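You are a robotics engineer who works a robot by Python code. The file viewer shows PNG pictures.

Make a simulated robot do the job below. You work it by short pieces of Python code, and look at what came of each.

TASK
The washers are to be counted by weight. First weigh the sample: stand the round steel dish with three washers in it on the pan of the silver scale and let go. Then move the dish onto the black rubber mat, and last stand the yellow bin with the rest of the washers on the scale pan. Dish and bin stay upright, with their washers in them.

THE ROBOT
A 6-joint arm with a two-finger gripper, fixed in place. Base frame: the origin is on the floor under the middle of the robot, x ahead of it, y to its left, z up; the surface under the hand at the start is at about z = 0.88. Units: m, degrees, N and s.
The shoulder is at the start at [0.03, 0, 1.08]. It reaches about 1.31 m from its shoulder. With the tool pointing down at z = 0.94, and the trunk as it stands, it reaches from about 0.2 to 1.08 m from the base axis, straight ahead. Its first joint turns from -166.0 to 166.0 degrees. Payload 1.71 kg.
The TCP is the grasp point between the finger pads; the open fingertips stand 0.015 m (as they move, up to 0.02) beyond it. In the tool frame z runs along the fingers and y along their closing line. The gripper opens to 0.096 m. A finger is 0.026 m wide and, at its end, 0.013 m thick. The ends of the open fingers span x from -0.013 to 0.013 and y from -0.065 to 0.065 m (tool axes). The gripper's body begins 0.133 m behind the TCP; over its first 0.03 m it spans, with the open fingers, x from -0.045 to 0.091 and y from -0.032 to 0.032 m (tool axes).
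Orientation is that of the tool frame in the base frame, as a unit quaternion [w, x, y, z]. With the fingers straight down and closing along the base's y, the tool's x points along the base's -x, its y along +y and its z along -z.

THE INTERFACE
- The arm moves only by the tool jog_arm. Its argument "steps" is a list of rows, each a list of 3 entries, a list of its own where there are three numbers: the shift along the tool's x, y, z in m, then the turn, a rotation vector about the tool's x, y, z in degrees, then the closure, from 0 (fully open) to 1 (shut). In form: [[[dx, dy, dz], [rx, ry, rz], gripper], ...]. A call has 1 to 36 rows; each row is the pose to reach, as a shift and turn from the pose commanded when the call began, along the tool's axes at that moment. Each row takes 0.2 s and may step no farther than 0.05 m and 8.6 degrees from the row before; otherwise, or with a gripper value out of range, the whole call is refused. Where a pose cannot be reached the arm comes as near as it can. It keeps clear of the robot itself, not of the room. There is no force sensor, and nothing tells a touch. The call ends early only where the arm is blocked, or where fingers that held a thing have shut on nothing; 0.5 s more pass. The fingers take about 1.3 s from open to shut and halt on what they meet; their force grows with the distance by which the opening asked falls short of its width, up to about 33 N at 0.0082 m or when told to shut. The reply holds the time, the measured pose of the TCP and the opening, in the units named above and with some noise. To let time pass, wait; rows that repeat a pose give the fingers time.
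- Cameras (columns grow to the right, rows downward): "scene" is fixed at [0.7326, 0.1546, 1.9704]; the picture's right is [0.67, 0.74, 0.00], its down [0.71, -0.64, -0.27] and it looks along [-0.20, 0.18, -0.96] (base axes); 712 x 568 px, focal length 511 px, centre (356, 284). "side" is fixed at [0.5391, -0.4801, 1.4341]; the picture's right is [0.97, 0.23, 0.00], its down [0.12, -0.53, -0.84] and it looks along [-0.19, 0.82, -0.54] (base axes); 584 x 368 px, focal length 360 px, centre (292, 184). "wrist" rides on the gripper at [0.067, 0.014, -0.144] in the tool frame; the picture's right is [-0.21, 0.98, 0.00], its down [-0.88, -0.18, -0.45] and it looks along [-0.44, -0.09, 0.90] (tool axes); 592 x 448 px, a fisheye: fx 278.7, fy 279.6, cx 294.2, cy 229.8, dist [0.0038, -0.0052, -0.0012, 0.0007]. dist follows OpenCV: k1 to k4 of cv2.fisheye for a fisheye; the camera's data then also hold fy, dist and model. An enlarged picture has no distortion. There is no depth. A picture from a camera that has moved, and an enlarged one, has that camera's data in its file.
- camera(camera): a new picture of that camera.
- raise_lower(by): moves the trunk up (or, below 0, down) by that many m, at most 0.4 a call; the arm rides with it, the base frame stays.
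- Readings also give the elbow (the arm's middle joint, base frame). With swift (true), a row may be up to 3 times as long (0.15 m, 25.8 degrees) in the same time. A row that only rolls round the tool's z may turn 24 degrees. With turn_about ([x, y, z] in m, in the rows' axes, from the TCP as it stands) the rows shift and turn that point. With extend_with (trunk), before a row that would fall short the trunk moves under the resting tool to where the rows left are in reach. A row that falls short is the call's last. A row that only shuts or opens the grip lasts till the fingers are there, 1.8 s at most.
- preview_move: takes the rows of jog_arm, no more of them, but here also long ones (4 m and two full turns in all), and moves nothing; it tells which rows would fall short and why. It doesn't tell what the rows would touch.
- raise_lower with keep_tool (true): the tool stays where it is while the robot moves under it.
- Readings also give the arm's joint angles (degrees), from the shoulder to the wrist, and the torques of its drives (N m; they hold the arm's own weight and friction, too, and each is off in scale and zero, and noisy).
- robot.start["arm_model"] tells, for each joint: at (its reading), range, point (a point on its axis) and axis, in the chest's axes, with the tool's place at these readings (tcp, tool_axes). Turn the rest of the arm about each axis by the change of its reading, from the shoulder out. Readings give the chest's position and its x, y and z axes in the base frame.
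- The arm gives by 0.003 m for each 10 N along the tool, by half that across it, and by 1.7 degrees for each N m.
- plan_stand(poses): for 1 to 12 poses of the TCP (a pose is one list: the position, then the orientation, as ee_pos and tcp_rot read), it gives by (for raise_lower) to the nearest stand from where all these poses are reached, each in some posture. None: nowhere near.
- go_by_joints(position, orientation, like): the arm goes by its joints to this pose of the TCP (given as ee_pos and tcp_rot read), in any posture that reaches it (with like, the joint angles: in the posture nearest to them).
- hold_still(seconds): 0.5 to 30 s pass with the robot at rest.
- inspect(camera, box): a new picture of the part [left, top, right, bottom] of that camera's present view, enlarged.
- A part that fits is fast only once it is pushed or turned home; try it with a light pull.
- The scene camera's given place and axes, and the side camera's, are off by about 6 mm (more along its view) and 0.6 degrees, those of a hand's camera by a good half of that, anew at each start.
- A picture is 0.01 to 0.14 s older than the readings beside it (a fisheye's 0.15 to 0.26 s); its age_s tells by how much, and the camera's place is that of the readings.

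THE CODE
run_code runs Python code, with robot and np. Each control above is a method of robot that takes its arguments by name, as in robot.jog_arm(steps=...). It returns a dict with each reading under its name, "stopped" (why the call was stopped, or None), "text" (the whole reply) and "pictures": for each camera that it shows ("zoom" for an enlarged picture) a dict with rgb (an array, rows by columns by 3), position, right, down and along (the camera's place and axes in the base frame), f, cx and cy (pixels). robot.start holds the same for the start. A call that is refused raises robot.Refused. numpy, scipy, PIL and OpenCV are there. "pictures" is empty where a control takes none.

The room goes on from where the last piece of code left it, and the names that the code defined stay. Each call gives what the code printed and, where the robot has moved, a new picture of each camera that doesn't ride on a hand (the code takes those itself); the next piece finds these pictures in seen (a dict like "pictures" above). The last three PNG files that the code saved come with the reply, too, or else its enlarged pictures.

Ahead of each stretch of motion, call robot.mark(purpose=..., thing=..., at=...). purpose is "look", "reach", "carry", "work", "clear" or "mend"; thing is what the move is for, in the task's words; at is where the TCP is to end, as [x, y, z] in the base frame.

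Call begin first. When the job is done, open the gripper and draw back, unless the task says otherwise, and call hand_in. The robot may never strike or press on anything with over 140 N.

Request:
begin()

```text
The code runs in /workdir/runs/start0.
time_s: 0.0
ee_pos: [0.2815, 0.4473, 1.1873]
tcp_rot: [-0.001, 0.0, 1.0, 0.001]
grip_width: 0.096
joint angles: [-62.8, -4.6, 0.0, 106.9, -0.7, 89.5, 62.7]
joint torques: [0.14, -17.99, -0.21, -18.18, 0.5, -0.09, 0.22]
elbow: [0.0111, -0.034, 1.579]
trunk travel left (down, up): [-0.247, 0.143]
chest position: [0.0167, -0.0002, 1.0795]
chest axes: [[0.9999, 0.0003, -0.0155], [-0.0003, 1.0, -0.0001], [0.0155, 0.0001, 0.9999]]
at 0 s; pictures: scene, side
```

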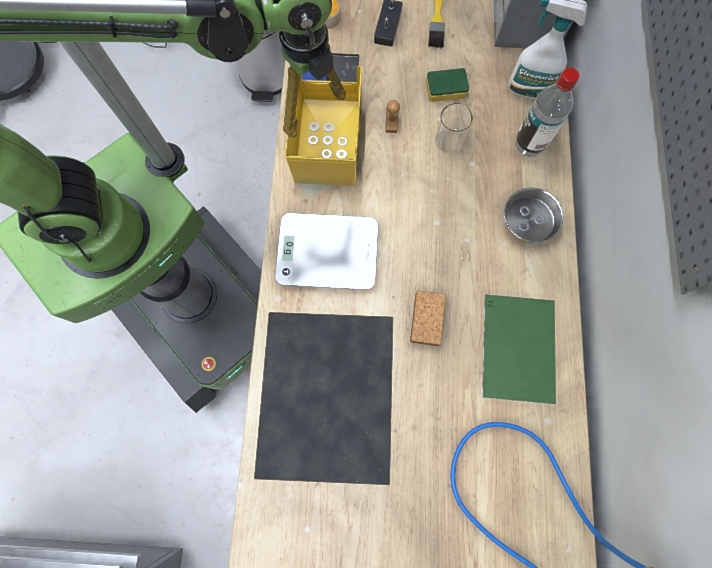

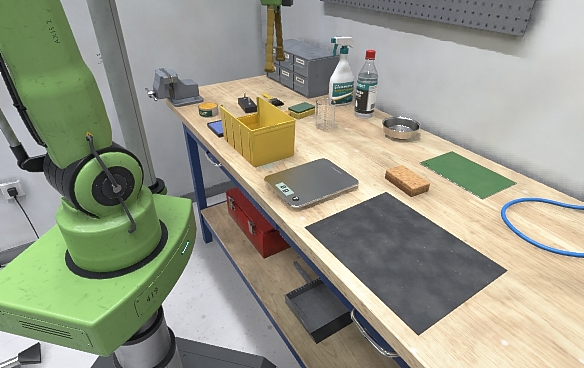

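```python
print(robot.start.keys())
print(robot.start['arm_model'])
for k,v in robot.start['pictures'].items():
    print(k,{a:b for a,b in v.items() if a!='rgb'})
from PIL import Image
def save(p,n): Image.fromarray(p['rgb']).save(n)
Z={}
def zoom(cam,box,name):
    r=robot.inspect(camera=cam,box=box); p=r['pictures']['zoom']; Z[name]=p; save(p,name+'.png'); print(name,p['rgb'].shape,{a:b for a,b in p.items() if a!='rgb'}); return p
zoom('scene',[485,170,585,260],'s_dish')
zoom('side',[365,100,440,155],'d_dish')
zoom('scene',[260,50,400,200],'s_bin')
```

```text
dict_keys(['stopped', 'text', 'time_s', 'ee_pos', 'tcp_rot', 'grip_width', 'joint angles', 'joint torques', 'elbow', 'trunk travel left (down, up)', 'chest position', 'chest axes', 'pictures', 'arm_model'])
{'at': [-62.76, -4.58, 0.0, 106.95, -0.69, 89.54, 62.74], 'range': [[-164.0, 164.0], [-52.0, 84.0], [0.0, 0.0], [28.0, 167.0], [-164.0, 164.0], [-115.0, 115.0], [-172.0, 172.0]], 'point': [[0.016, -0.0001, -0.1774], [0.0132, -0.0001, 0.0006], [0.0054, -0.0107, 0.1498], [-0.0128, -0.0355, 0.4979], [0.1911, 0.3564, 0.3668], [0.2369, 0.4453, 0.3675], [0.2388, 0.4454, 0.3025]], 'axis': [[0.0155, 0.0001, -0.9999], [0.0, 0.0, 0.0], [0.0, 0.0, 0.0], [0.0, 0.0, 0.0], [0.4577, 0.8891, 0.0072], [-0.8887, 0.4577, -0.0259], [0.03, 0.0017, -0.9996]], 'slides': [False, False, False, False, False, False, False], 'tcp': [0.2444, 0.4457, 0.1156], 'tool_axes': [[-0.9996, -0.0004, -0.03], [-0.0004, 1.0, 0.0017], [0.03, 0.0017, -0.9996]]}
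scene {'position': array([0.7326, 0.1546, 1.9704]), 'right': array([0.6698, 0.7425, 0.    ]), 'down': array([ 0.7145, -0.6446, -0.2719]), 'along': array([-0.2019,  0.1821, -0.9623]), 'f': 510.9, 'cx': 356.0, 'cy': 284.0, 'age_s': 0.075}
wrist {'position': array([0.2138, 0.4599, 1.3292]), 'right': array([0.2067, 0.9784, 0.0019]), 'down': array([ 0.8772, -0.1862,  0.4425]), 'along': array([ 0.4333, -0.0898, -0.8967]), 'f': 278.7, 'cx': 294.2, 'cy': 229.8, 'fy': 279.6, 'dist': array([ 0.0038, -0.0052, -0.0012,  0.0007]), 'model': 'fisheye', 'age_s': 0.218}
side {'position': array([ 0.5391, -0.4801,  1.4341]), 'right': array([0.9743, 0.2254, 0.    ]), 'down': array([ 0.1223, -0.5288, -0.8399]), 'along': array([-0.1893,  0.8183, -0.5428]), 'f': 360.2, 'cx': 292.0, 'cy': 184.0, 'age_s': 0.096}
s_dish (568, 712, 3) {'position': array([0.7326, 0.1546, 1.9704]), 'right': array([0.6698, 0.7425, 0.    ]), 'down': array([ 0.7145, -0.6446, -0.2719]), 'along': array([-0.2019,  0.1821, -0.9623]), 'f': 3224.1, 'cx': -773.7, 'cy': 719.5, 'age_s': 0.075}
d_dish (368, 584, 3) {'position': array([ 0.5391, -0.4801,  1.4341]), 'right': array([0.9743, 0.2254, 0.    ]), 'down': array([ 0.1223, -0.5288, -0.8399]), 'along': array([-0.1893,  0.8183, -0.5428]), 'f': 2410.2, 'cx': -447.3, 'cy': 562.0, 'age_s': 0.096}
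s_bin (568, 712, 3) {'position': array([0.7326, 0.1546, 1.9704]), 'right': array([0.6698, 0.7425, 0.    ]), 'down': array([ 0.7145, -0.6446, -0.2719]), 'along': array([-0.2019,  0.1821, -0.9623]), 'f': 1934.5, 'cx': 454.5, 'cy': 886.1, 'age_s': 0.075}
at 0 s; pictures: s_dish.png, d_dish.png, s_bin.png
```

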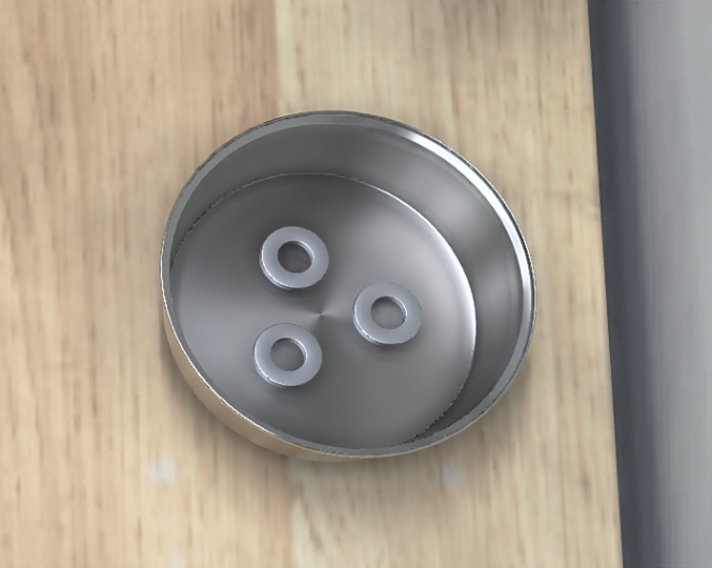

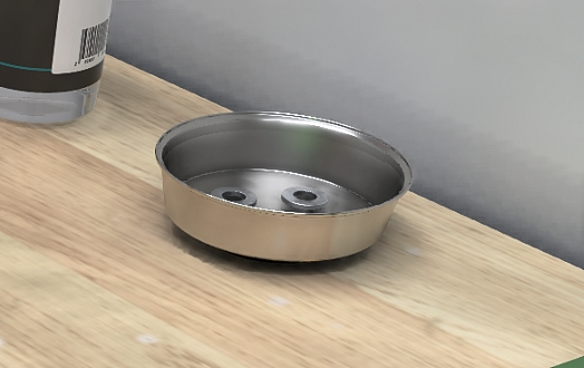

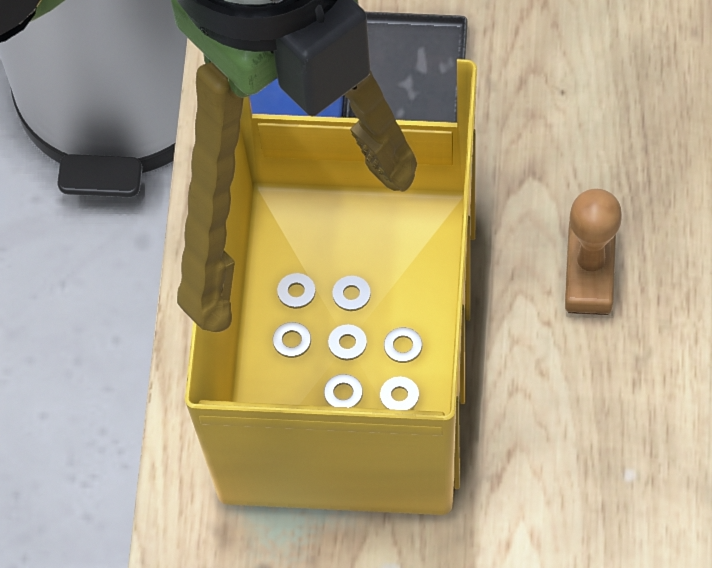

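```python
zoom('side',[195,85,315,175],'d_bin')
zoom('side',[255,145,370,220],'d_scale')
zoom('scene',[265,200,390,300],'s_scale')
```

```text
d_bin (368, 584, 3) {'position': array([ 0.5391, -0.4801,  1.4341]), 'right': array([0.9743, 0.2254, 0.    ]), 'down': array([ 0.1223, -0.5288, -0.8399]), 'along': array([-0.1893,  0.8183, -0.5428]), 'f': 1472.9, 'cx': 443.3, 'cy': 404.8, 'age_s': 0.096}
d_scale (368, 584, 3) {'position': array([ 0.5391, -0.4801,  1.4341]), 'right': array([0.9743, 0.2254, 0.    ]), 'down': array([ 0.1223, -0.5288, -0.8399]), 'along': array([-0.1893,  0.8183, -0.5428]), 'f': 1767.5, 'cx': 191.4, 'cy': 191.4, 'age_s': 0.096}
s_scale (568, 712, 3) {'position': array([0.7326, 0.1546, 1.9704]), 'right': array([0.6698, 0.7425, 0.    ]), 'down': array([ 0.7145, -0.6446, -0.2719]), 'along': array([-0.2019,  0.1821, -0.9623]), 'f': 2901.7, 'cx': 517.9, 'cy': 477.1, 'age_s': 0.075}
at 0 s; pictures: d_bin.png, d_scale.png, s_scale.png
```

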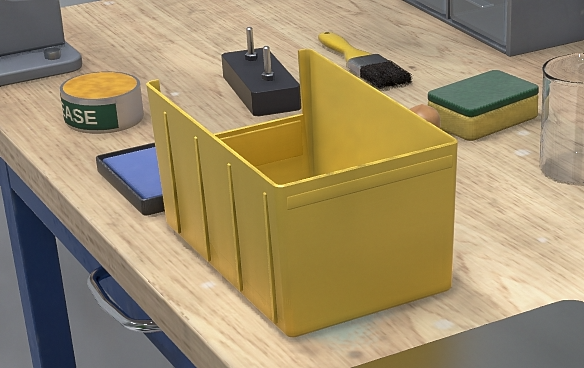

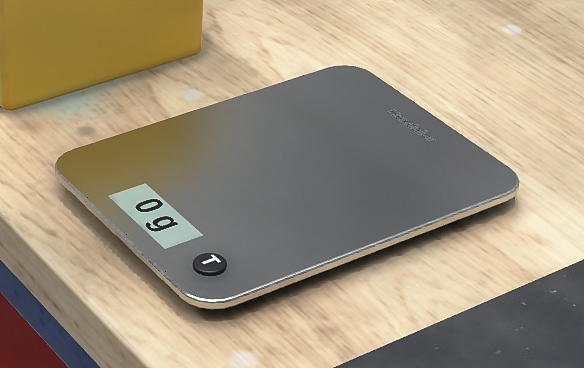

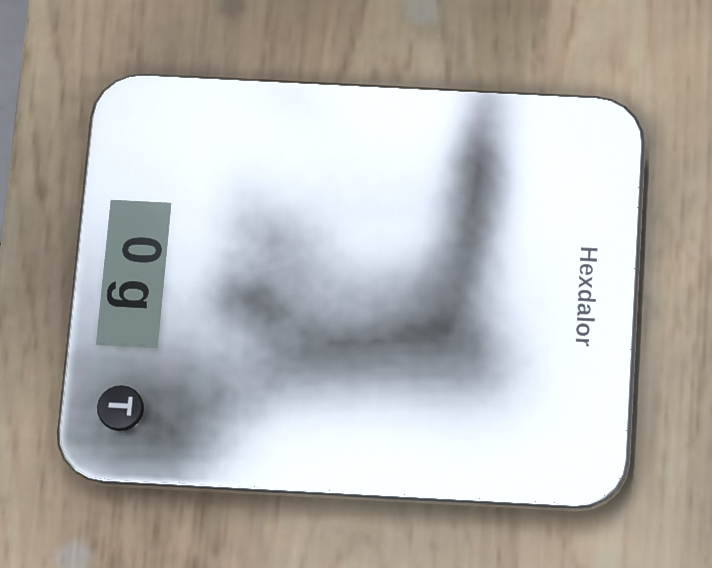

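```python
r=robot.camera(camera='wrist'); W0=r['pictures']['wrist']; Z['w0']=W0
Image.fromarray(W0['rgb']).resize((1184,896),Image.LANCZOS).save('w0.png')
zoom('side',[220,0,340,90],'d_hand')
```

```text
d_hand (368, 584, 3) {'position': array([ 0.5391, -0.4801,  1.4341]), 'right': array([0.9743, 0.2254, 0.    ]), 'down': array([ 0.1223, -0.5288, -0.8399]), 'along': array([-0.1893,  0.8183, -0.5428]), 'f': 1472.9, 'cx': 341.1, 'cy': 752.4, 'age_s': 0.096}
at 0 s; pictures: w0.png, d_hand.png
```

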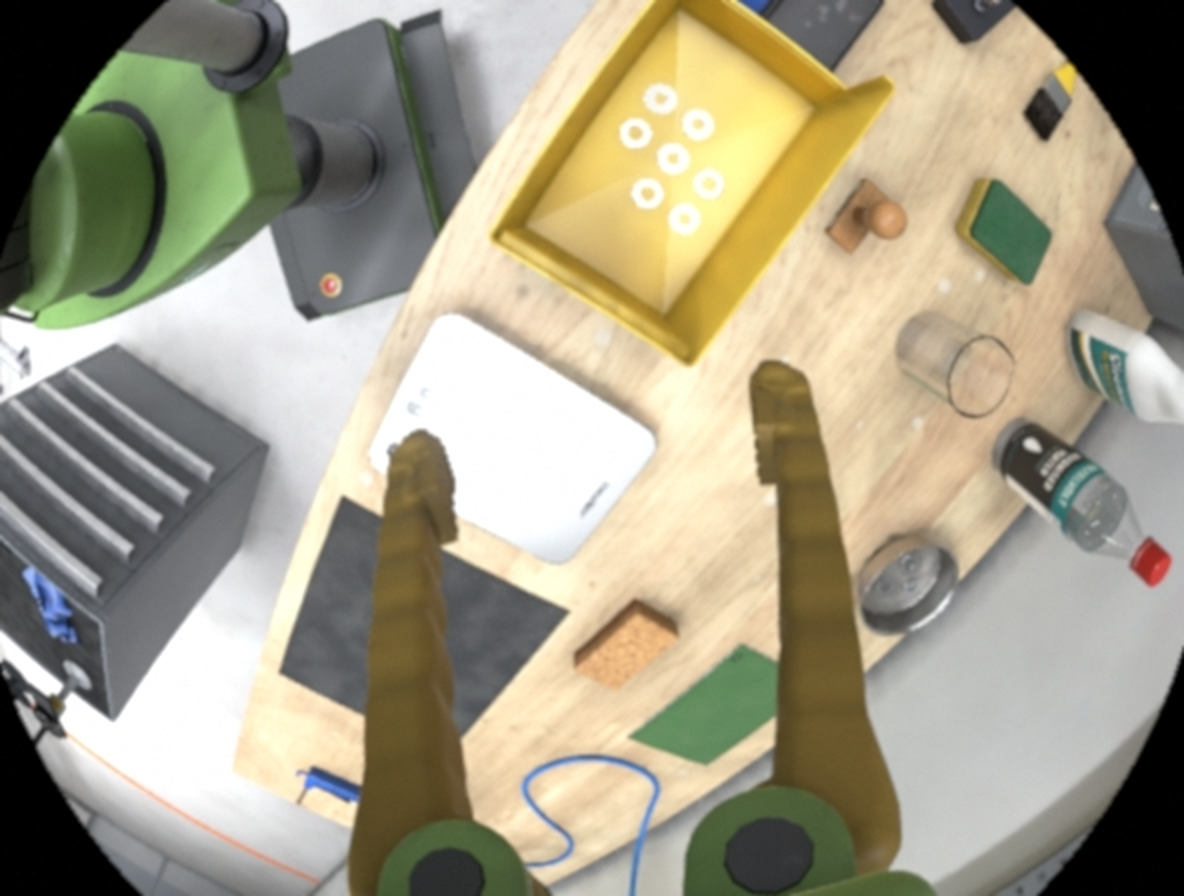

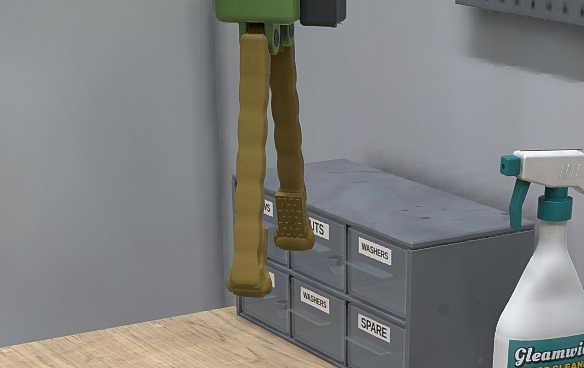

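```python
import cv2
from scipy.spatial.transform import Rotation as Rot
from scipy.optimize import least_squares
np.set_printoptions(precision=4,suppress=True)
def ray(p,u,v):
    if p.get('model')=='fisheye':
        K=np.array([[p['f'],0,p['cx']],[0,p['fy'],p['cy']],[0,0,1]])
        x,y=cv2.fisheye.undistortPoints(np.array([[[u,v]]],float),K,np.array(p['dist']))[0,0]
    else:
        x=(u-p['cx'])/p['f']; y=(v-p['cy'])/p.get('fy',p['f'])
    d=x*p['right']+y*p['down']+p['along']
    return np.array(p['position']),d/np.linalg.norm(d)
def onz(p,u,v,z):
    o,d=ray(p,u,v); return o+d*(z-o[2])/d[2]
def proj(p,X):
    X=np.atleast_2d(X)-p['position']
    c=np.stack([X@p['right'],X@p['down'],X@p['along']],1)
    if p.get('model')=='fisheye':
        K=np.array([[p['f'],0,p['cx']],[0,p['fy'],p['cy']],[0,0,1]])
        return cv2.fisheye.distortPoints((c[:,:2]/c[:,2:]).reshape(-1,1,2),K,np.array(p['dist'])).reshape(-1,2)
    return np.stack([c[:,0]/c[:,2]*p['f']+p['cx'],c[:,1]/c[:,2]*p.get('fy',p['f'])+p['cy']],1)
def tri(*obs):
    A=np.zeros((3,3));b=np.zeros(3);rs=[]
    for p,u,v in obs:
        if isinstance(p,str): p=Z[p]
        o,d=ray(p,u,v);M=np.eye(3)-np.outer(d,d);A+=M;b+=M@o;rs.append((o,M))
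    X=np.linalg.solve(A,b)
    return X,[round(float(np.linalg.norm(M@(X-o))),4) for o,M in rs]
print('bin back L top',tri(('s_bin',190,406),('d_bin',277,186)))
print('bin back R top',tri(('s_bin',453,417),('d_bin',456,141)))
print('bin front R top',tri(('s_bin',473,61),('d_bin',308,48)))
print('bin back L bot',tri(('s_bin',222,505),('d_bin',290,336)))
print('bin back R bot',tri(('s_bin',452,514),('d_bin',451,288)))
print('T',tri(('s_scale',120,407),('d_scale',210,262)))
print('disp',tri(('s_scale',110,200),('d_scale',108,195)),tri(('s_scale',171,203),('d_scale',146,183)),tri(('s_scale',159,348),('d_scale',203,235)),tri(('s_scale',96,345),('d_scale',164,249)))
print('washers',tri(('s_dish',294,256),('d_dish',233,196)),tri(('s_dish',388,312),('d_dish',304,196)))
Z['S']=robot.start['pictures']['scene'];Z['D']=robot.start['pictures']['side']
zoom('wrist',[235,0,455,190],'w_bin')
zoom('wrist',[165,140,345,300],'w_scale')
zoom('wrist',[410,250,500,330],'w_dish')
```

```text
bin back L top (array([0.2178, 0.4147, 1.0029]), [0.0051, 0.0051])
bin back R top (array([0.3222, 0.5194, 1.0038]), [0.0049, 0.0049])
bin front R top (array([0.1559, 0.6847, 1.005 ]), [0.0053, 0.0053])
bin back L bot (array([0.2191, 0.4185, 0.8801]), [0.0053, 0.0053])
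bin back R bot (array([0.3188, 0.5211, 0.8788]), [0.0054, 0.0054])
T (array([0.3803, 0.2623, 0.8979]), [0.0031, 0.0031])
disp (array([0.311 , 0.3144, 0.8965]), [0.0036, 0.0036]) (array([0.3283, 0.3316, 0.8964]), [0.0034, 0.0034]) (array([0.3708, 0.2893, 0.8955]), [0.0035, 0.0035]) (array([0.3534, 0.2718, 0.8954]), [0.0035, 0.0035])
washers (array([0.631 , 0.7611, 0.8972]), [0.0054, 0.0054]) (array([0.6683, 0.7703, 0.897 ]), [0.0056, 0.0056])
w_bin (592, 592, 3) {'position': array([0.2138, 0.4599, 1.3292]), 'right': array([0.2067, 0.9784, 0.0019]), 'down': array([ 0.8772, -0.1862,  0.4425]), 'along': array([ 0.4333, -0.0898, -0.8967]), 'f': 496.8, 'cx': 141.1, 'cy': 652.8, 'age_s': 0.218}
w_scale (592, 592, 3) {'position': array([0.2138, 0.4599, 1.3292]), 'right': array([0.2067, 0.9784, 0.0019]), 'down': array([ 0.8772, -0.1862,  0.4425]), 'along': array([ 0.4333, -0.0898, -0.8967]), 'f': 833.2, 'cx': 432.6, 'cy': 330.4, 'age_s': 0.218}
w_dish (592, 592, 3) {'position': array([0.2138, 0.4599, 1.3292]), 'right': array([0.2067, 0.9784, 0.0019]), 'down': array([ 0.8772, -0.1862,  0.4425]), 'along': array([ 0.4333, -0.0898, -0.8967]), 'f': 1129.8, 'cx': -499.5, 'cy': -12.3, 'age_s': 0.218}
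at 0 s; pictures: w_bin.png, w_scale.png, w_dish.png
```

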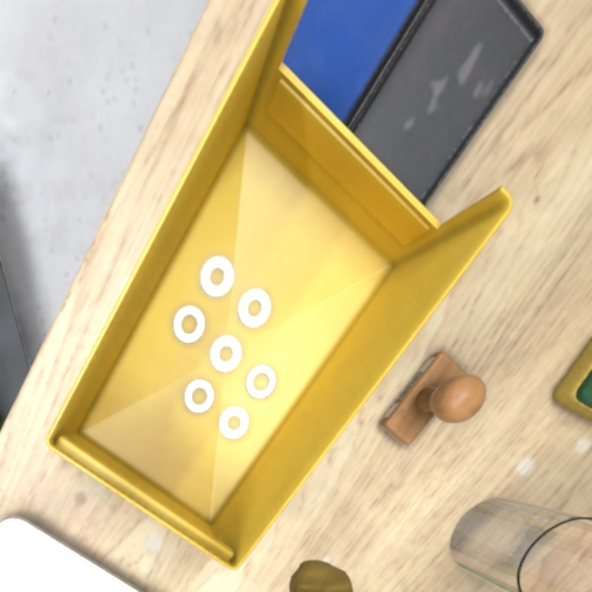

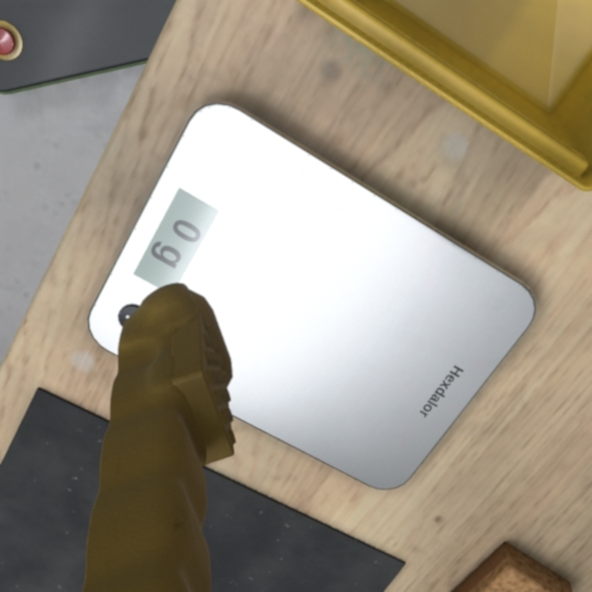

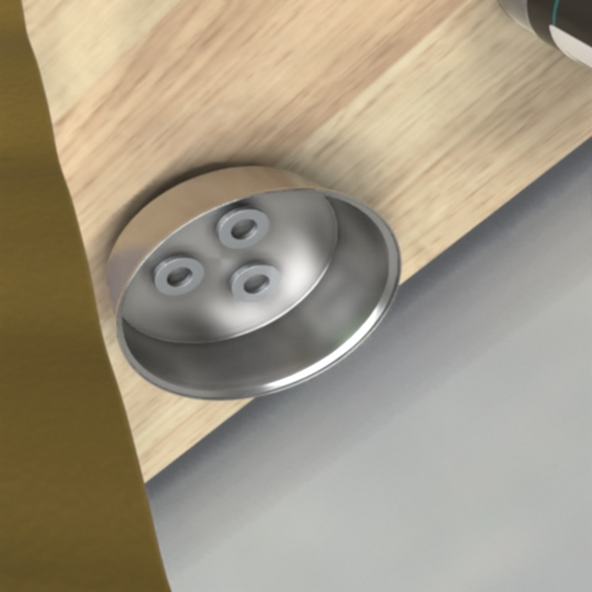

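```python
zoom('scene',[230,290,480,500],'s_mat')
zoom('side',[290,180,520,340],'d_mat')
zoom('wrist',[125,235,305,385],'w_mat')
```

```text
s_mat (568, 712, 3) {'position': array([0.7326, 0.1546, 1.9704]), 'right': array([0.6698, 0.7425, 0.    ]), 'down': array([ 0.7145, -0.6446, -0.2719]), 'along': array([-0.2019,  0.1821, -0.9623]), 'f': 1381.8, 'cx': 358.7, 'cy': -16.2, 'age_s': 0.075}
d_mat (368, 584, 3) {'position': array([ 0.5391, -0.4801,  1.4341]), 'right': array([0.9743, 0.2254, 0.    ]), 'down': array([ 0.1223, -0.5288, -0.8399]), 'along': array([-0.1893,  0.8183, -0.5428]), 'f': 828.5, 'cx': 32.1, 'cy': 9.2, 'age_s': 0.096}
w_mat (592, 592, 3) {'position': array([0.2138, 0.4599, 1.3292]), 'right': array([0.2067, 0.9784, 0.0019]), 'down': array([ 0.8772, -0.1862,  0.4425]), 'along': array([ 0.4333, -0.0898, -0.8967]), 'f': 705.9, 'cx': 561.2, 'cy': 32.7, 'age_s': 0.218}
at 0 s; pictures: s_mat.png, d_mat.png, w_mat.png
```

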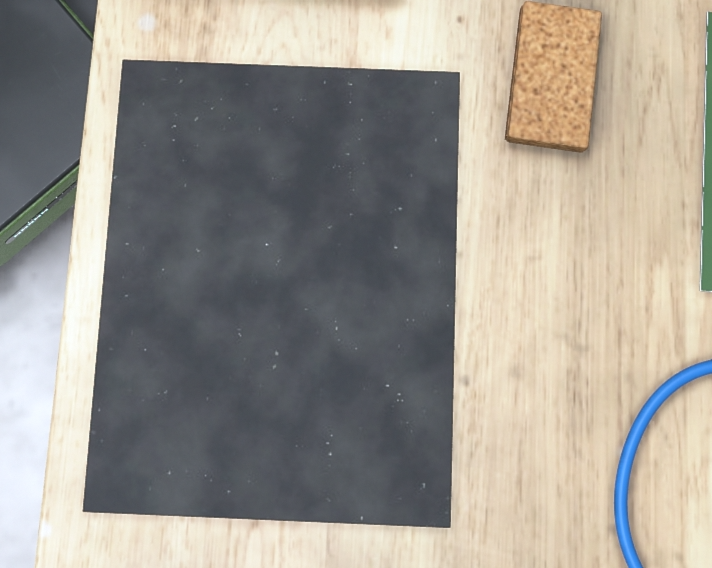

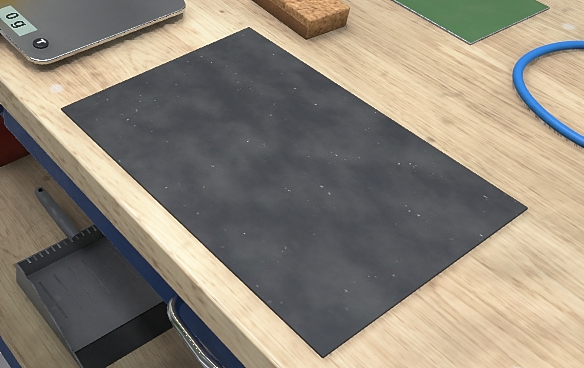

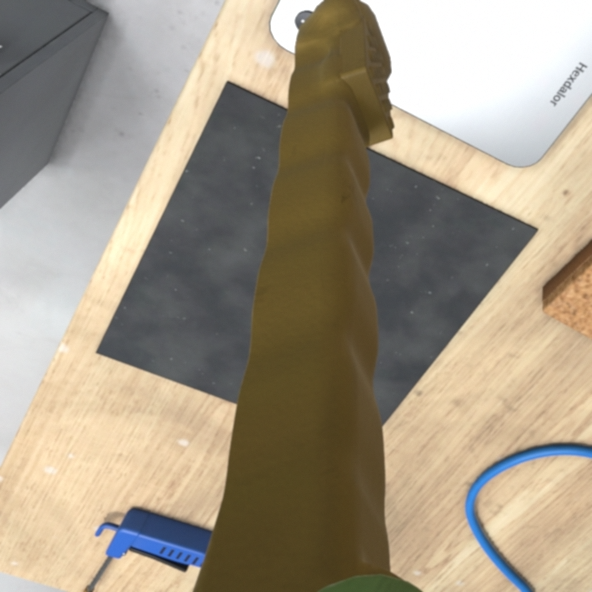

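```python
zoom('scene',[400,275,570,415],'s_gr')
zoom('side',[375,135,525,215],'d_gr')
zoom('wrist',[275,285,400,395],'w_gr')
```

```text
s_gr (568, 712, 3) {'position': array([0.7326, 0.1546, 1.9704]), 'right': array([0.6698, 0.7425, 0.    ]), 'down': array([ 0.7145, -0.6446, -0.2719]), 'along': array([-0.2019,  0.1821, -0.9623]), 'f': 2072.6, 'cx': -167.4, 'cy': 36.5, 'age_s': 0.075}
d_gr (368, 584, 3) {'position': array([ 0.5391, -0.4801,  1.4341]), 'right': array([0.9743, 0.2254, 0.    ]), 'down': array([ 0.1223, -0.5288, -0.8399]), 'along': array([-0.1893,  0.8183, -0.5428]), 'f': 1402.5, 'cx': -323.1, 'cy': 219.0, 'age_s': 0.096}
w_gr (592, 592, 3) {'position': array([0.2138, 0.4599, 1.3292]), 'right': array([0.2067, 0.9784, 0.0019]), 'down': array([ 0.8772, -0.1862,  0.4425]), 'along': array([ 0.4333, -0.0898, -0.8967]), 'f': 1106.1, 'cx': 86.4, 'cy': -208.5, 'age_s': 0.218}
at 0 s; pictures: s_gr.png, d_gr.png, w_gr.png
```

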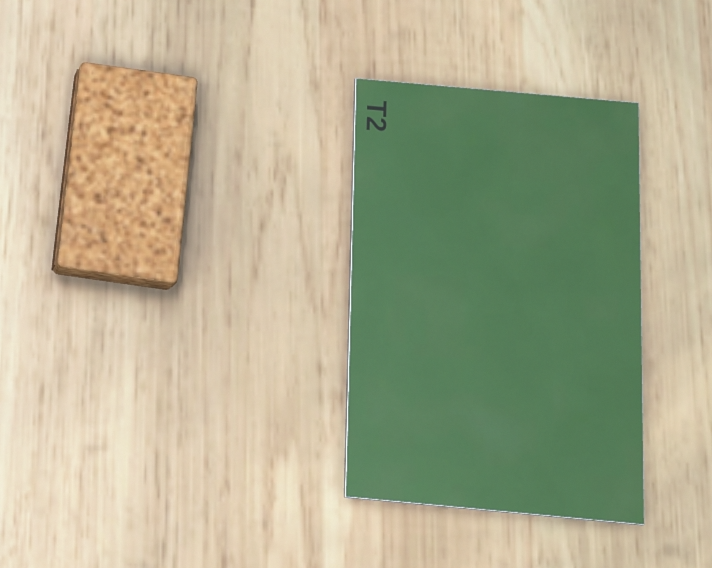

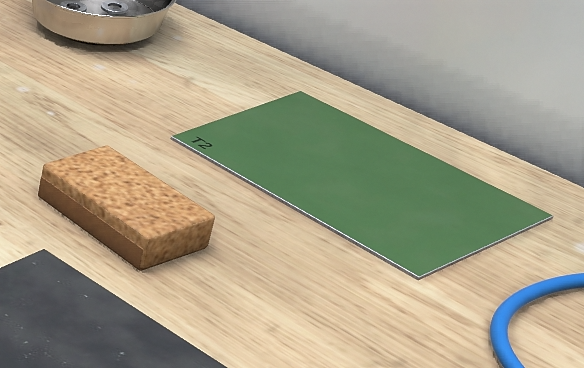

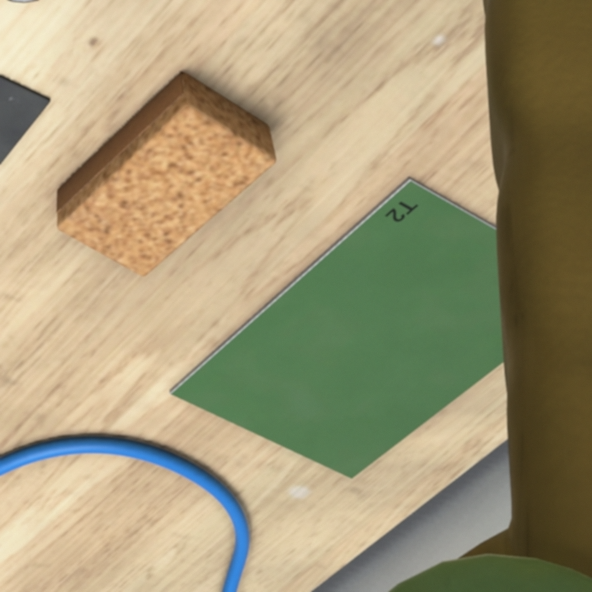

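```python
OBS={
'binBL':[('s_bin',190,406),('d_bin',277,186),('w_bin',51,441)],
'binBR':[('s_bin',453,417),('d_bin',456,141),('w_bin',235,565)],
'binFR':[('s_bin',473,61),('d_bin',308,48),('w_bin',511,198)],
'T':[('s_scale',120,407),('d_scale',210,262)],
'd1':[('s_scale',110,200),('d_scale',108,195),('w_scale',180,188)],
'd2':[('s_scale',171,203),('d_scale',146,183),('w_scale',218,210)],
'd3':[('s_scale',159,348),('d_scale',203,235)],
'd4':[('s_scale',96,345),('d_scale',164,249),('w_scale',134,274)],
'wa1':[('s_dish',294,256),('d_dish',233,195),('w_dish',243,228)],
'wa2':[('s_dish',388,312),('d_dish',304,195),('w_dish',256,282)],
'wa3':[('s_dish',288,354),('w_dish',179,275)],
'm1':[('s_mat',122,60),('d_mat',61,108),('w_mat',228,82)],
'm2':[('s_mat',459.5,72),('d_mat',249,27),('w_mat',537,229),('w_gr',50,99)],
'm3':[('s_mat',450.5,527),('d_mat',528,208)],
'm4':[('s_mat',83,511.5),('d_mat',323,355),('w_mat',96,352)],
'g1':[('s_gr',356,78.5),('d_gr',171,137),('w_gr',410,180)],
'g2':[('s_gr',638.5,103),('d_gr',300,91)],
'g3':[('s_gr',644,523),('d_gr',553,216),('w_gr',352,478)],
'g4':[('s_gr',346,496),('d_gr',419,275),('w_gr',172,393)],
}
def camkey(n): return {'s':'scene','d':'side','w':'wrist'}[n[0].lower()]
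COR={k:np.zeros(6) for k in ['scene','side','wrist']}
def corr(n,C=None):
    C=COR if C is None else C
    p=dict(Z[n]); c=C[camkey(n)]
    R=np.stack([p['right'],p['down'],p['along']],1)
    R2=R@Rot.from_rotvec(c[3:]).as_matrix()
    p['position']=np.array(p['position'])+R@c[:3]; p['right'],p['down'],p['along']=R2.T
    return p
LEVEL=[['m1','m2','m3','m4'],['g1','g2','g3','g4'],['d1','d2','d3','d4'],['binBL','binBR','binFR']]
KNOWN={}
def ba():
    global COR,P
    names=list(OBS)
    X0=np.concatenate([tri(*OBS[n])[0] for n in names])
    def unpack(x):
        return {k:x[6*i:6*i+6] for i,k in enumerate(['scene','side','wrist'])},dict(zip(names,x[18:].reshape(-1,3)))
    def res(x):
        C,Pt=unpack(x); r=[]
        cams={}
        for n in names:
            for c,u,v in OBS[n]:
                if c not in cams: cams[c]=corr(c,C)
                s=np.hypot(1.2,cams[c]['f']*(0.0012 if c[0]=='w' else 0.0003))
                r+=list((proj(cams[c],Pt[n])[0]-[u,v])/s)
        for k in C:
            s=0.55 if k=='wrist' else 1
            r+=list(C[k]/(s*np.array([.004,.004,.006,.007,.007,.007])))
        for L in LEVEL:
            z=np.array([Pt[n][2] for n in L]); r+=list((z-z.mean())/0.0006)
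        r.append((Pt['m1'][2]-Pt['g1'][2])/0.002)
        for n,(X,s) in KNOWN.items(): r+=list((Pt[n]-X)/s)
        return np.array(r)
    s=least_squares(res,np.concatenate([np.zeros(18),X0]),x_scale=0.01,loss='soft_l1')
    COR,P=unpack(s.x); print('cost',s.cost,len(s.fun),'max',np.abs(s.fun).max())
    for k in COR: print(k,COR[k][:3],np.degrees(COR[k][3:]))
    for n in P: print(n,P[n])
ba()
```

```text
cost 12.033241502649023 140 max 1.5851433942164779
scene [-0.0014  0.0024  0.0074] [-0.1488 -0.4772 -0.2746]
side [-0.0018  0.0031  0.0001] [-0.3993  0.221  -0.0073]
wrist [ 0.0013  0.0008 -0.0048] [-0.0553  0.1685 -0.0464]
binBL [0.2199 0.4033 0.9988]
binBR [0.323  0.5068 0.9989]
binFR [0.1573 0.6706 0.999 ]
T [0.3815 0.2508 0.896 ]
d1 [0.3128 0.3024 0.8943]
d2 [0.3296 0.3192 0.8942]
d3 [0.3722 0.2774 0.8939]
d4 [0.3552 0.26   0.8941]
wa1 [0.6295 0.7466 0.8929]
wa2 [0.6665 0.756  0.8924]
wa3 [0.6539 0.7178 0.8924]
m1 [0.4218 0.1659 0.8786]
m2 [0.6087 0.3607 0.8785]
m3 [0.8546 0.1246 0.8786]
m4 [ 0.6666 -0.0699  0.8788]
g1 [0.706  0.5441 0.8788]
g2 [0.8162 0.6475 0.8788]
g3 [0.9672 0.4861 0.8789]
g4 [0.857  0.3833 0.8791]
at 0 s; pictures: none, as the robot has not moved
```

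```python
def T(*obs): return tri(*[(corr(c),u,v) for c,u,v in obs])
rim={'s_dish':[(330,111),(536,295),(161,270),(370,456),(200,167),(480,170),(490,405),(215,392),(270,120),(410,126),(290,443)],
'd_dish':[(156,152),(412,178),(270,111),(300,214),(200,118),(370,131),(380,205),(200,192)],
'w_dish':[(401,265),(117,328),(215,399),(310,188),(330,366),(160,250),(230,203),(375,210),(150,380)]}
def fitcirc(rim,x0):
    def res(x):
        return [np.linalg.norm(onz(corr(c),u,v,x[2])[:2]-x[:2])-x[3] for c in rim for u,v in rim[c]]
    s=least_squares(res,x0); print(s.x,np.round(np.array(s.fun)*1000,1)); return s.x
RIM=fitcirc(rim,[.65,.74,.92,.06])
fl={'s_dish':[(310,173),(476,325),(200,215),(420,215),(440,417),(250,182),(460,265)],'w_dish':[(338,230),(185,343),(290,306),(130,328),(240,332)],'d_dish':[(270,168),(200,175),(350,187)]}
FL=fitcirc(fl,[.65,.74,.89,.055])
# scale outline
for uv in [(140,74),(600,97),(643,145),(627,460),(575,506),(105,481),(59,435),(92,115)]:
    print(uv,onz(corr('s_scale'),*uv,0.894))
print('bin bottom',T(('s_bin',222,505),('d_bin',290,336)),T(('s_bin',452,514),('d_bin',451,288)))
print('bin floor FL',T(('s_bin',256,183),('w_bin',247,127)),'FR',T(('s_bin',462,193),('w_bin',392,264)))
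print('bin front lip L',T(('s_bin',252,116),('w_bin',282,65)),'R',T(('s_bin',457,123),('w_bin',439,224),('d_bin',302,115)))
print('bin top FL',onz(corr('d_bin'),148,82,0.999))
for a,b in [((296,290),(217,276)),((351,292),(254,308)),((291,339),(189,324)),((347,341),(226,353)),((403,344),(261,381)),((343,391),(199,396)),((399,394),(233,423))]:
    print(T(('s_bin',*a),('w_bin',*b)))
print('bottle cap',T(('S',570,75),('D',371,51),('w0',577,281)))
print('glass top',T(('S',456,116),('D',325,99),('w0',490.5,188)))
print('stamp top',T(('s_bin',596,213),('w_bin',459,398)))
print('cork',T(('s_gr',197,78),('d_gr',107,146),('w_gr',275,160)))
```

```text
[0.6515 0.7405 0.9178 0.065 ] [ 0.2 -0.7  0.7 -0.2  0.5  0.1 -1.4  0.2  0.7 -0.   0.5  0.5 -0.7  0.5
  1.8 -1.6  2.3  0.2  1.5 -0.   0.2 -0.1  0.   0.1 -3.2 -1.3  0.  -0.7]
[0.6508 0.7389 0.8894 0.0553] [-0.1  0.1  0.1 -0.1 -0.2  0.3 -0.   1.1 -0.  -1.2  0.8 -1.8  0.7 -1.6
  2. ]
(140, 74) [0.279  0.3453 0.894 ]
(600, 97) [0.4084 0.4752 0.894 ]
(643, 145) [0.4349 0.4741 0.894 ]
(627, 460) [0.5265 0.3824 0.894 ]
(575, 506) [0.5268 0.3554 0.894 ]
(105, 481) [0.3997 0.2279 0.894 ]
(59, 435) [0.3737 0.2263 0.894 ]
(92, 115) [0.2798 0.3199 0.894 ]
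bin bottom (array([0.2216, 0.405 , 0.8778]), [0.0008, 0.0008]) (array([0.3202, 0.5073, 0.8757]), [0.0006, 0.0006])
bin floor FL (array([0.0643, 0.5663, 0.8836]), [0.0, 0.0]) FR (array([0.159 , 0.6606, 0.8845]), [0.0008, 0.0008])
bin front lip L (array([0.0614, 0.5743, 0.9404]), [0.0008, 0.0008]) R (array([0.1515, 0.6636, 0.9421]), [0.0009, 0.0002, 0.0008])
bin top FL [0.0563 0.5676 0.999 ]
(array([0.1392, 0.5362, 0.8796]), [0.0002, 0.0002])
(array([0.1647, 0.5605, 0.8817]), [0.0002, 0.0002])
(array([0.1646, 0.5107, 0.8809]), [0.0003, 0.0003])
(array([0.1894, 0.5359, 0.8813]), [0.0003, 0.0003])
(array([0.2143, 0.561 , 0.8808]), [0.0002, 0.0002])
(array([0.2147, 0.5107, 0.882 ]), [0.0001, 0.0001])
(array([0.2401, 0.535 , 0.8829]), [0.0001, 0.0001])
bottle cap (array([0.5146, 0.8921, 1.1178]), [0.0013, 0.004, 0.0047])
glass top (array([0.3791, 0.7502, 0.9792]), [0.0027, 0.0026, 0.0024])
stamp top (array([0.2534, 0.6848, 0.9397]), [0.0003, 0.0003])
cork (array([0.6507, 0.4724, 0.9036]), [0.0007, 0.0003, 0.0005])
at 0 s; pictures: none, as the robot has not moved
```

```python
def sil(c,u,v,ctr):
    o,d=ray(corr(c),u,v); t=((np.array(ctr)-o[:2])@d[:2])/(d[:2]@d[:2]); X=o+t*d
    return round(np.linalg.norm(X[:2]-ctr),4),round(X[2],4)
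im=Image.fromarray(Z['d_dish']['rgb']).crop((140,95,430,285)).resize((1160,760),Image.BICUBIC); im.save('a.png')
for uv in [(156,152),(161,172),(162,190),(165,210),(412,178),(400,196),(391,215),(381,237)]:
    print(uv,sil('d_dish',*uv,RIM[:2]))
zoom('side',[255,0,300,80],'d_fing')
zoom('scene',[270,60,360,145],'s_fing')
```

```text
(156, 152) (np.float64(0.065), np.float64(0.9146))
(161, 172) (np.float64(0.0609), np.float64(0.9036))
(162, 190) (np.float64(0.059), np.float64(0.8934))
(165, 210) (np.float64(0.0559), np.float64(0.8821))
(412, 178) (np.float64(0.0642), np.float64(0.9181))
(400, 196) (np.float64(0.0603), np.float64(0.9073))
(391, 215) (np.float64(0.0579), np.float64(0.8961))
(381, 237) (np.float64(0.0553), np.float64(0.883))
d_fing (368, 584, 3) {'position': array([ 0.5391, -0.4801,  1.4341]), 'right': array([0.9743, 0.2254, 0.    ]), 'down': array([ 0.1223, -0.5288, -0.8399]), 'along': array([-0.1893,  0.8183, -0.5428]), 'f': 1657.0, 'cx': 358.7, 'cy': 846.4, 'age_s': 0.096}
s_fing (568, 712, 3) {'position': array([0.7326, 0.1546, 1.9704]), 'right': array([0.6698, 0.7425, 0.    ]), 'down': array([ 0.7145, -0.6446, -0.2719]), 'along': array([-0.2019,  0.1821, -0.9623]), 'f': 3413.7, 'cx': 630.0, 'cy': 1496.8, 'age_s': 0.075}
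at 0 s; pictures: a.png, d_fing.png, s_fing.png
```

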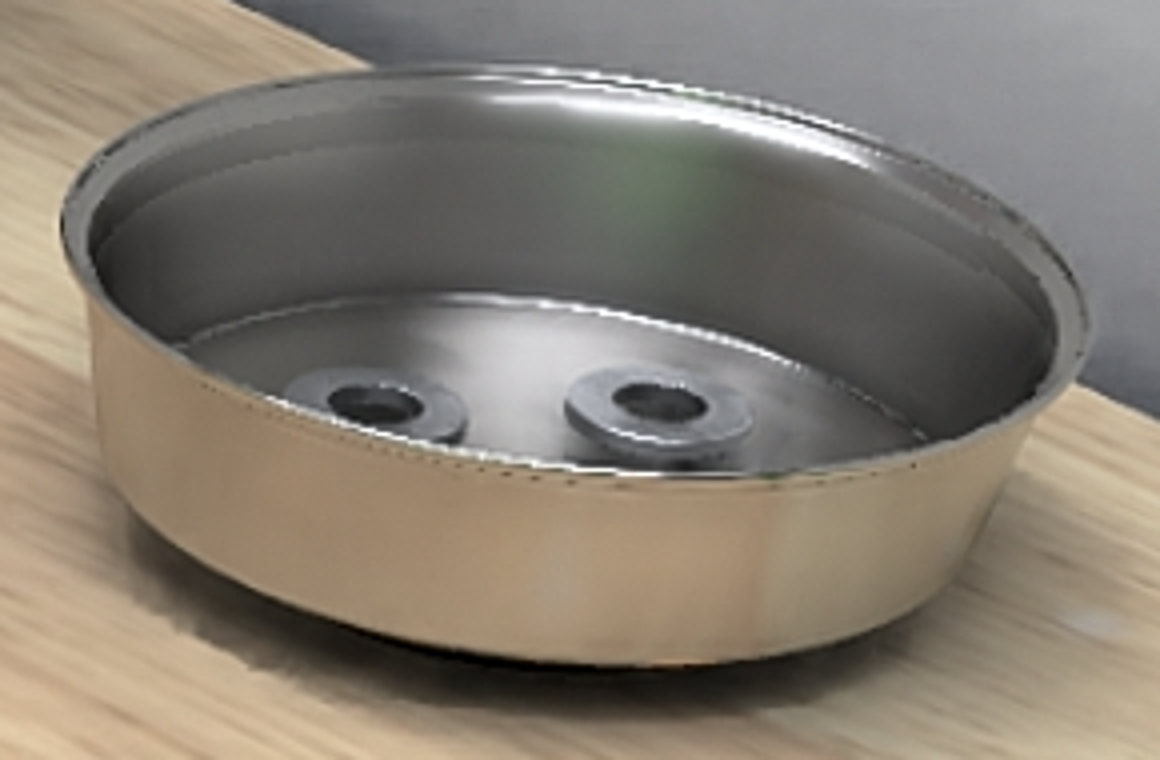

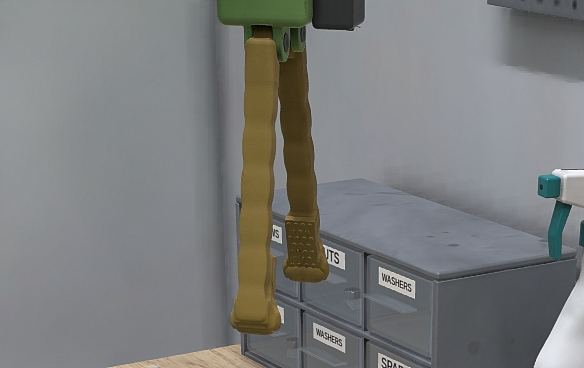

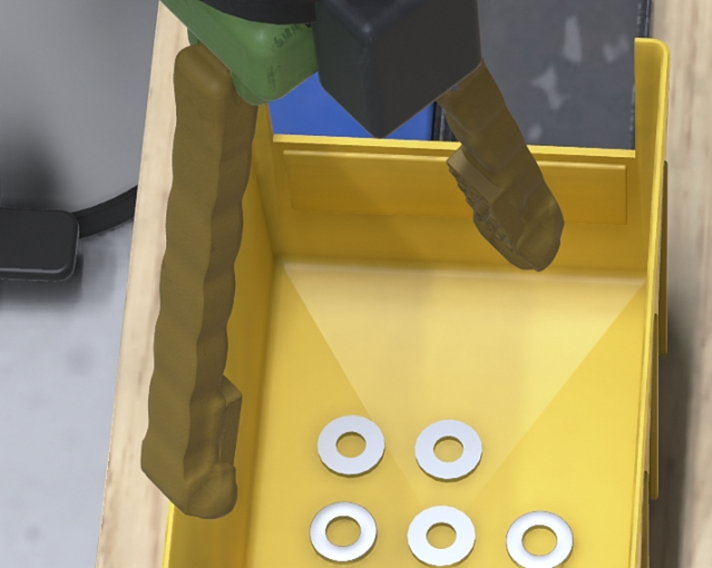

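```python
from scipy.spatial.transform import Slerp
def q2R(q): return Rot.from_quat([q[1],q[2],q[3],q[0]])
def R2q(R): x,y,z,w=R.as_quat(); return [w,x,y,z]
def ori(yaw,tilt=0):
    a=np.array([np.cos(np.radians(yaw)),np.sin(np.radians(yaw)),0]); t=np.radians(tilt); up=np.array([0,0,1.])
    y=a*np.cos(t)+up*np.sin(t); z=a*np.sin(t)-up*np.cos(t)
    return Rot.from_matrix(np.stack([np.cross(y,z),y,z],1))
rs=[robot.camera(camera='side') for i in range(5)]
print([ (r.get('ee_pos'),r.get('tcp_rot')) for r in rs])
CMD={'p':np.array(robot.start['ee_pos']),'R':q2R(robot.start['tcp_rot']),'g':0.0}
def path(pts,R1=None,g1=None,vmax=0.045,acc=0.012,blend=0.05,vend=0.004,rspan=(0,1),gspan=(0,0.8)):
    pts=[CMD['p']]+[np.array(p,float) for p in pts]
    R0=CMD['R']; R1=R0 if R1 is None else R1; g0=CMD['g']; g1=g0 if g1 is None else g1
    D=[pts[0]]
    for i in range(1,len(pts)-1):
        u=pts[i-1]-pts[i]; v=pts[i+1]-pts[i]; lu,lv=np.linalg.norm(u),np.linalg.norm(v)
        A=pts[i]+u/lu*min(blend,lu*(0.7 if i==1 else 0.5)); B=pts[i]+v/lv*min(blend,lv*(0.7 if i==len(pts)-2 else 0.5))
        D+=[(1-t)**2*A+2*t*(1-t)*pts[i]+t*t*B for t in np.linspace(0,1,20)]
    D=np.array(D+[pts[-1]]); s=np.r_[0,np.cumsum(np.linalg.norm(np.diff(D,axis=0),axis=1))]; L=s[-1]
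    n=1
    while True:
        k=np.arange(n); v=np.minimum(np.minimum(acc*(k+0.6),vend+acc*0.8*(n-1-k)),vmax)
        if v.sum()>=L: break
        n+=1
    ss=np.cumsum(v)/v.sum(); out=[]; rv=(R0.inv()*R1).as_rotvec()
    for f in ss:
        p=np.array([np.interp(f*L,s,D[:,j]) for j in range(3)])
        fr=np.clip((f-rspan[0])/(rspan[1]-rspan[0]),0,1); fg=np.clip((f-gspan[0])/(gspan[1]-gspan[0]),0,1)
        out.append((p,R0*Rot.from_rotvec(rv*fr),g0+(g1-g0)*fg))
    return out
def rows(poses):
    Ri=CMD['R'].inv()
    return [[Ri.apply(p-CMD['p']).tolist(),np.degrees((Ri*R).as_rotvec()).tolist(),float(g)] for p,R,g in poses]
def go(poses):
    r=robot.jog_arm(steps=rows(poses)); p,R,g=poses[-1]
    print(r['text']); 
    if r['stopped']: print('STOPPED',r['stopped']); CMD.update(p=np.array(r['ee_pos']),R=q2R(r['tcp_rot']),g=g)
    else: CMD.update(p=p,R=R,g=g)
    print('err',np.array(r['ee_pos'])-p,np.degrees((R.inv()*q2R(r['tcp_rot'])).as_rotvec()))
    return r
def grip(g): return go([(CMD['p'],CMD['R'],g)])
a=np.array([np.cos(np.radians(45.2)),np.sin(np.radians(45.2)),0]); b=np.array([a[1],-a[0],0]); UP=np.array([0,0,1.])
Rd=ori(45.2,12); zd=Rd.apply([0,0,1])
G=np.array([0.651,0.740,0.913])-0.0615*a
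pan=np.array([0.403,0.351,0.894])+0.02*a
matc=(P['m1']+P['m2']+P['m3']+P['m4'])/4
print(G,pan,matc)
print(robot.plan_stand(poses=[list(G)+R2q(Rd),list(G+0.1*UP)+R2q(Rd),list(pan-0.0615*a+0.037*UP)+R2q(Rd),list(matc-0.0615*a+0.037*UP)+R2q(Rd),[0.24,0.589,0.975]+R2q(ori(45.2)),[0.468,0.416,0.99]+R2q(ori(45.2))])['text'])
pre=G-0.065*zd
pp=path([G-0.16*zd,pre],Rd,0.66,blend=0.08,rspan=(0,0.85))
print(len(pp),robot.preview_move(steps=rows(pp))['text'])
```

```text
[(None, None), (None, None), (None, None), (None, None), (None, None)]
[0.6077 0.6964 0.913 ] [0.4171 0.3652 0.894 ] [0.6379 0.1453 0.8786]
by: None
15 would fall short: row 5, 6, 7, 8, 9, 10, 11, 12, 13, 14, 15 (row 5: the arm would meet the robot's body; short by 0.019 m and 2.0 degrees; another posture of the arm reaches the last pose; with extend_with the robot looks for a place from which the rows are in reach)
at 0 s; pictures: scene, side
```

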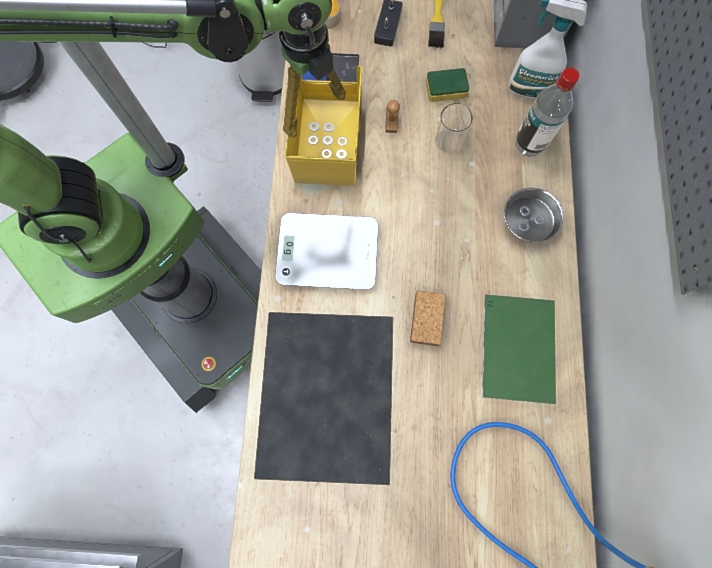

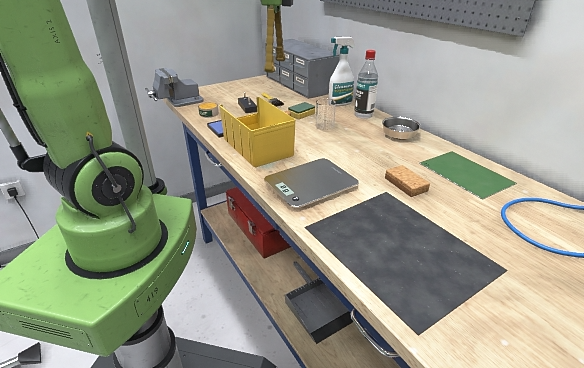

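```python
print('mast base',T(('S',165,159),('w0',123,22)))
def ps(p,R): return robot.plan_stand(poses=[list(map(float,p))+list(map(float,R2q(R)))])['text']
for n,p,R in [('G',G,Rd),('Gup',G+0.1*UP,Rd),('pan',pan-0.0615*a+0.037*UP,Rd),('mat',matc-0.0615*a+0.037*UP,Rd),('binR',[0.24,0.589,0.975],ori(45.2)),('binRup',[0.24,0.589,1.05],ori(45.2)),('binL',[0.138,0.485,0.975],ori(45.2)),('binLup',[0.138,0.485,1.05],ori(45.2)),('binBack',[0.271,0.455,0.975],ori(135.2)),('panR',[0.468,0.416,0.99],ori(45.2)),('panL',[0.367,0.314,0.99],ori(45.2))]:
    print(n,np.array(p),ps(p,R),'|',robot.preview_move(steps=rows([(np.array(p),R,0)]))['text'])
```

```text
mast base (array([-0.0178,  0.2154,  0.8961]), [0.0009, 0.0009])
G [0.6077 0.6964 0.913 ] by: 0.0 | would fall short: row 1 (row 1: the arm would meet the robot's body; short by 0.373 m and 35.0 degrees; another posture of the arm reaches the last pose; with extend_with the robot looks for a place from which the rows are in reach)
Gup [0.6077 0.6964 1.013 ] by: 0.1 | would fall short: row 1 (row 1: the arm would meet the robot's body; short by 0.325 m and 34.0 degrees; another posture of the arm reaches the last pose; with extend_with the robot looks for a place from which the rows are in reach)
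pan [0.3738 0.3216 0.931 ] by: -0.1 | would fall short: row 1 (row 1: the arm would meet the robot's body; short by 0.012 m and 2.0 degrees; the last pose is in reach with the trunk moved by -0.05 m; with extend_with the robot looks for a place from which the rows are in reach)
mat [0.5946 0.1017 0.9156] by: 0.0 | every row is in reach
binR [0.24  0.589 0.975] by: 0.0 | would fall short: row 1 (row 1: the arm would meet the robot's body; short by 0.172 m and 29.0 degrees; another posture of the arm reaches the last pose; with extend_with the robot looks for a place from which the rows are in reach)
binRup [0.24  0.589 1.05 ] by: 0.1 | would fall short: row 1 (row 1: the arm would meet the robot's body; short by 0.134 m and 29.0 degrees; the last pose is in reach with the trunk moved by 0.1 m; with extend_with the robot looks for a place from which the rows are in reach)
binL [0.138 0.485 0.975] by: -0.1 | would fall short: row 1 (row 1: the arm would meet the robot's body; short by 0.076 m and 13.0 degrees; the last pose is in reach with the trunk moved by -0.1 m; with extend_with the robot looks for a place from which the rows are in reach)
binLup [0.138 0.485 1.05 ] by: 0.0 | every row is in reach
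binBack [0.271 0.455 0.975] by: -0.1 | would fall short: row 1 (row 1: the arm would meet the robot's body; short by 0.031 m and 7.0 degrees; the last pose is in reach with the trunk moved by -0.05 m; with extend_with the robot looks for a place from which the rows are in reach)
panR [0.468 0.416 0.99 ] by: 0.0 | would fall short: row 1 (row 1: the arm would meet the robot's body; short by 0.113 m and 19.0 degrees; another posture of the arm reaches the last pose; with extend_with the robot looks for a place from which the rows are in reach)
panL [0.367 0.314 0.99 ] by: 0.0 | every row is in reach
at 0 s; pictures: scene, side
```

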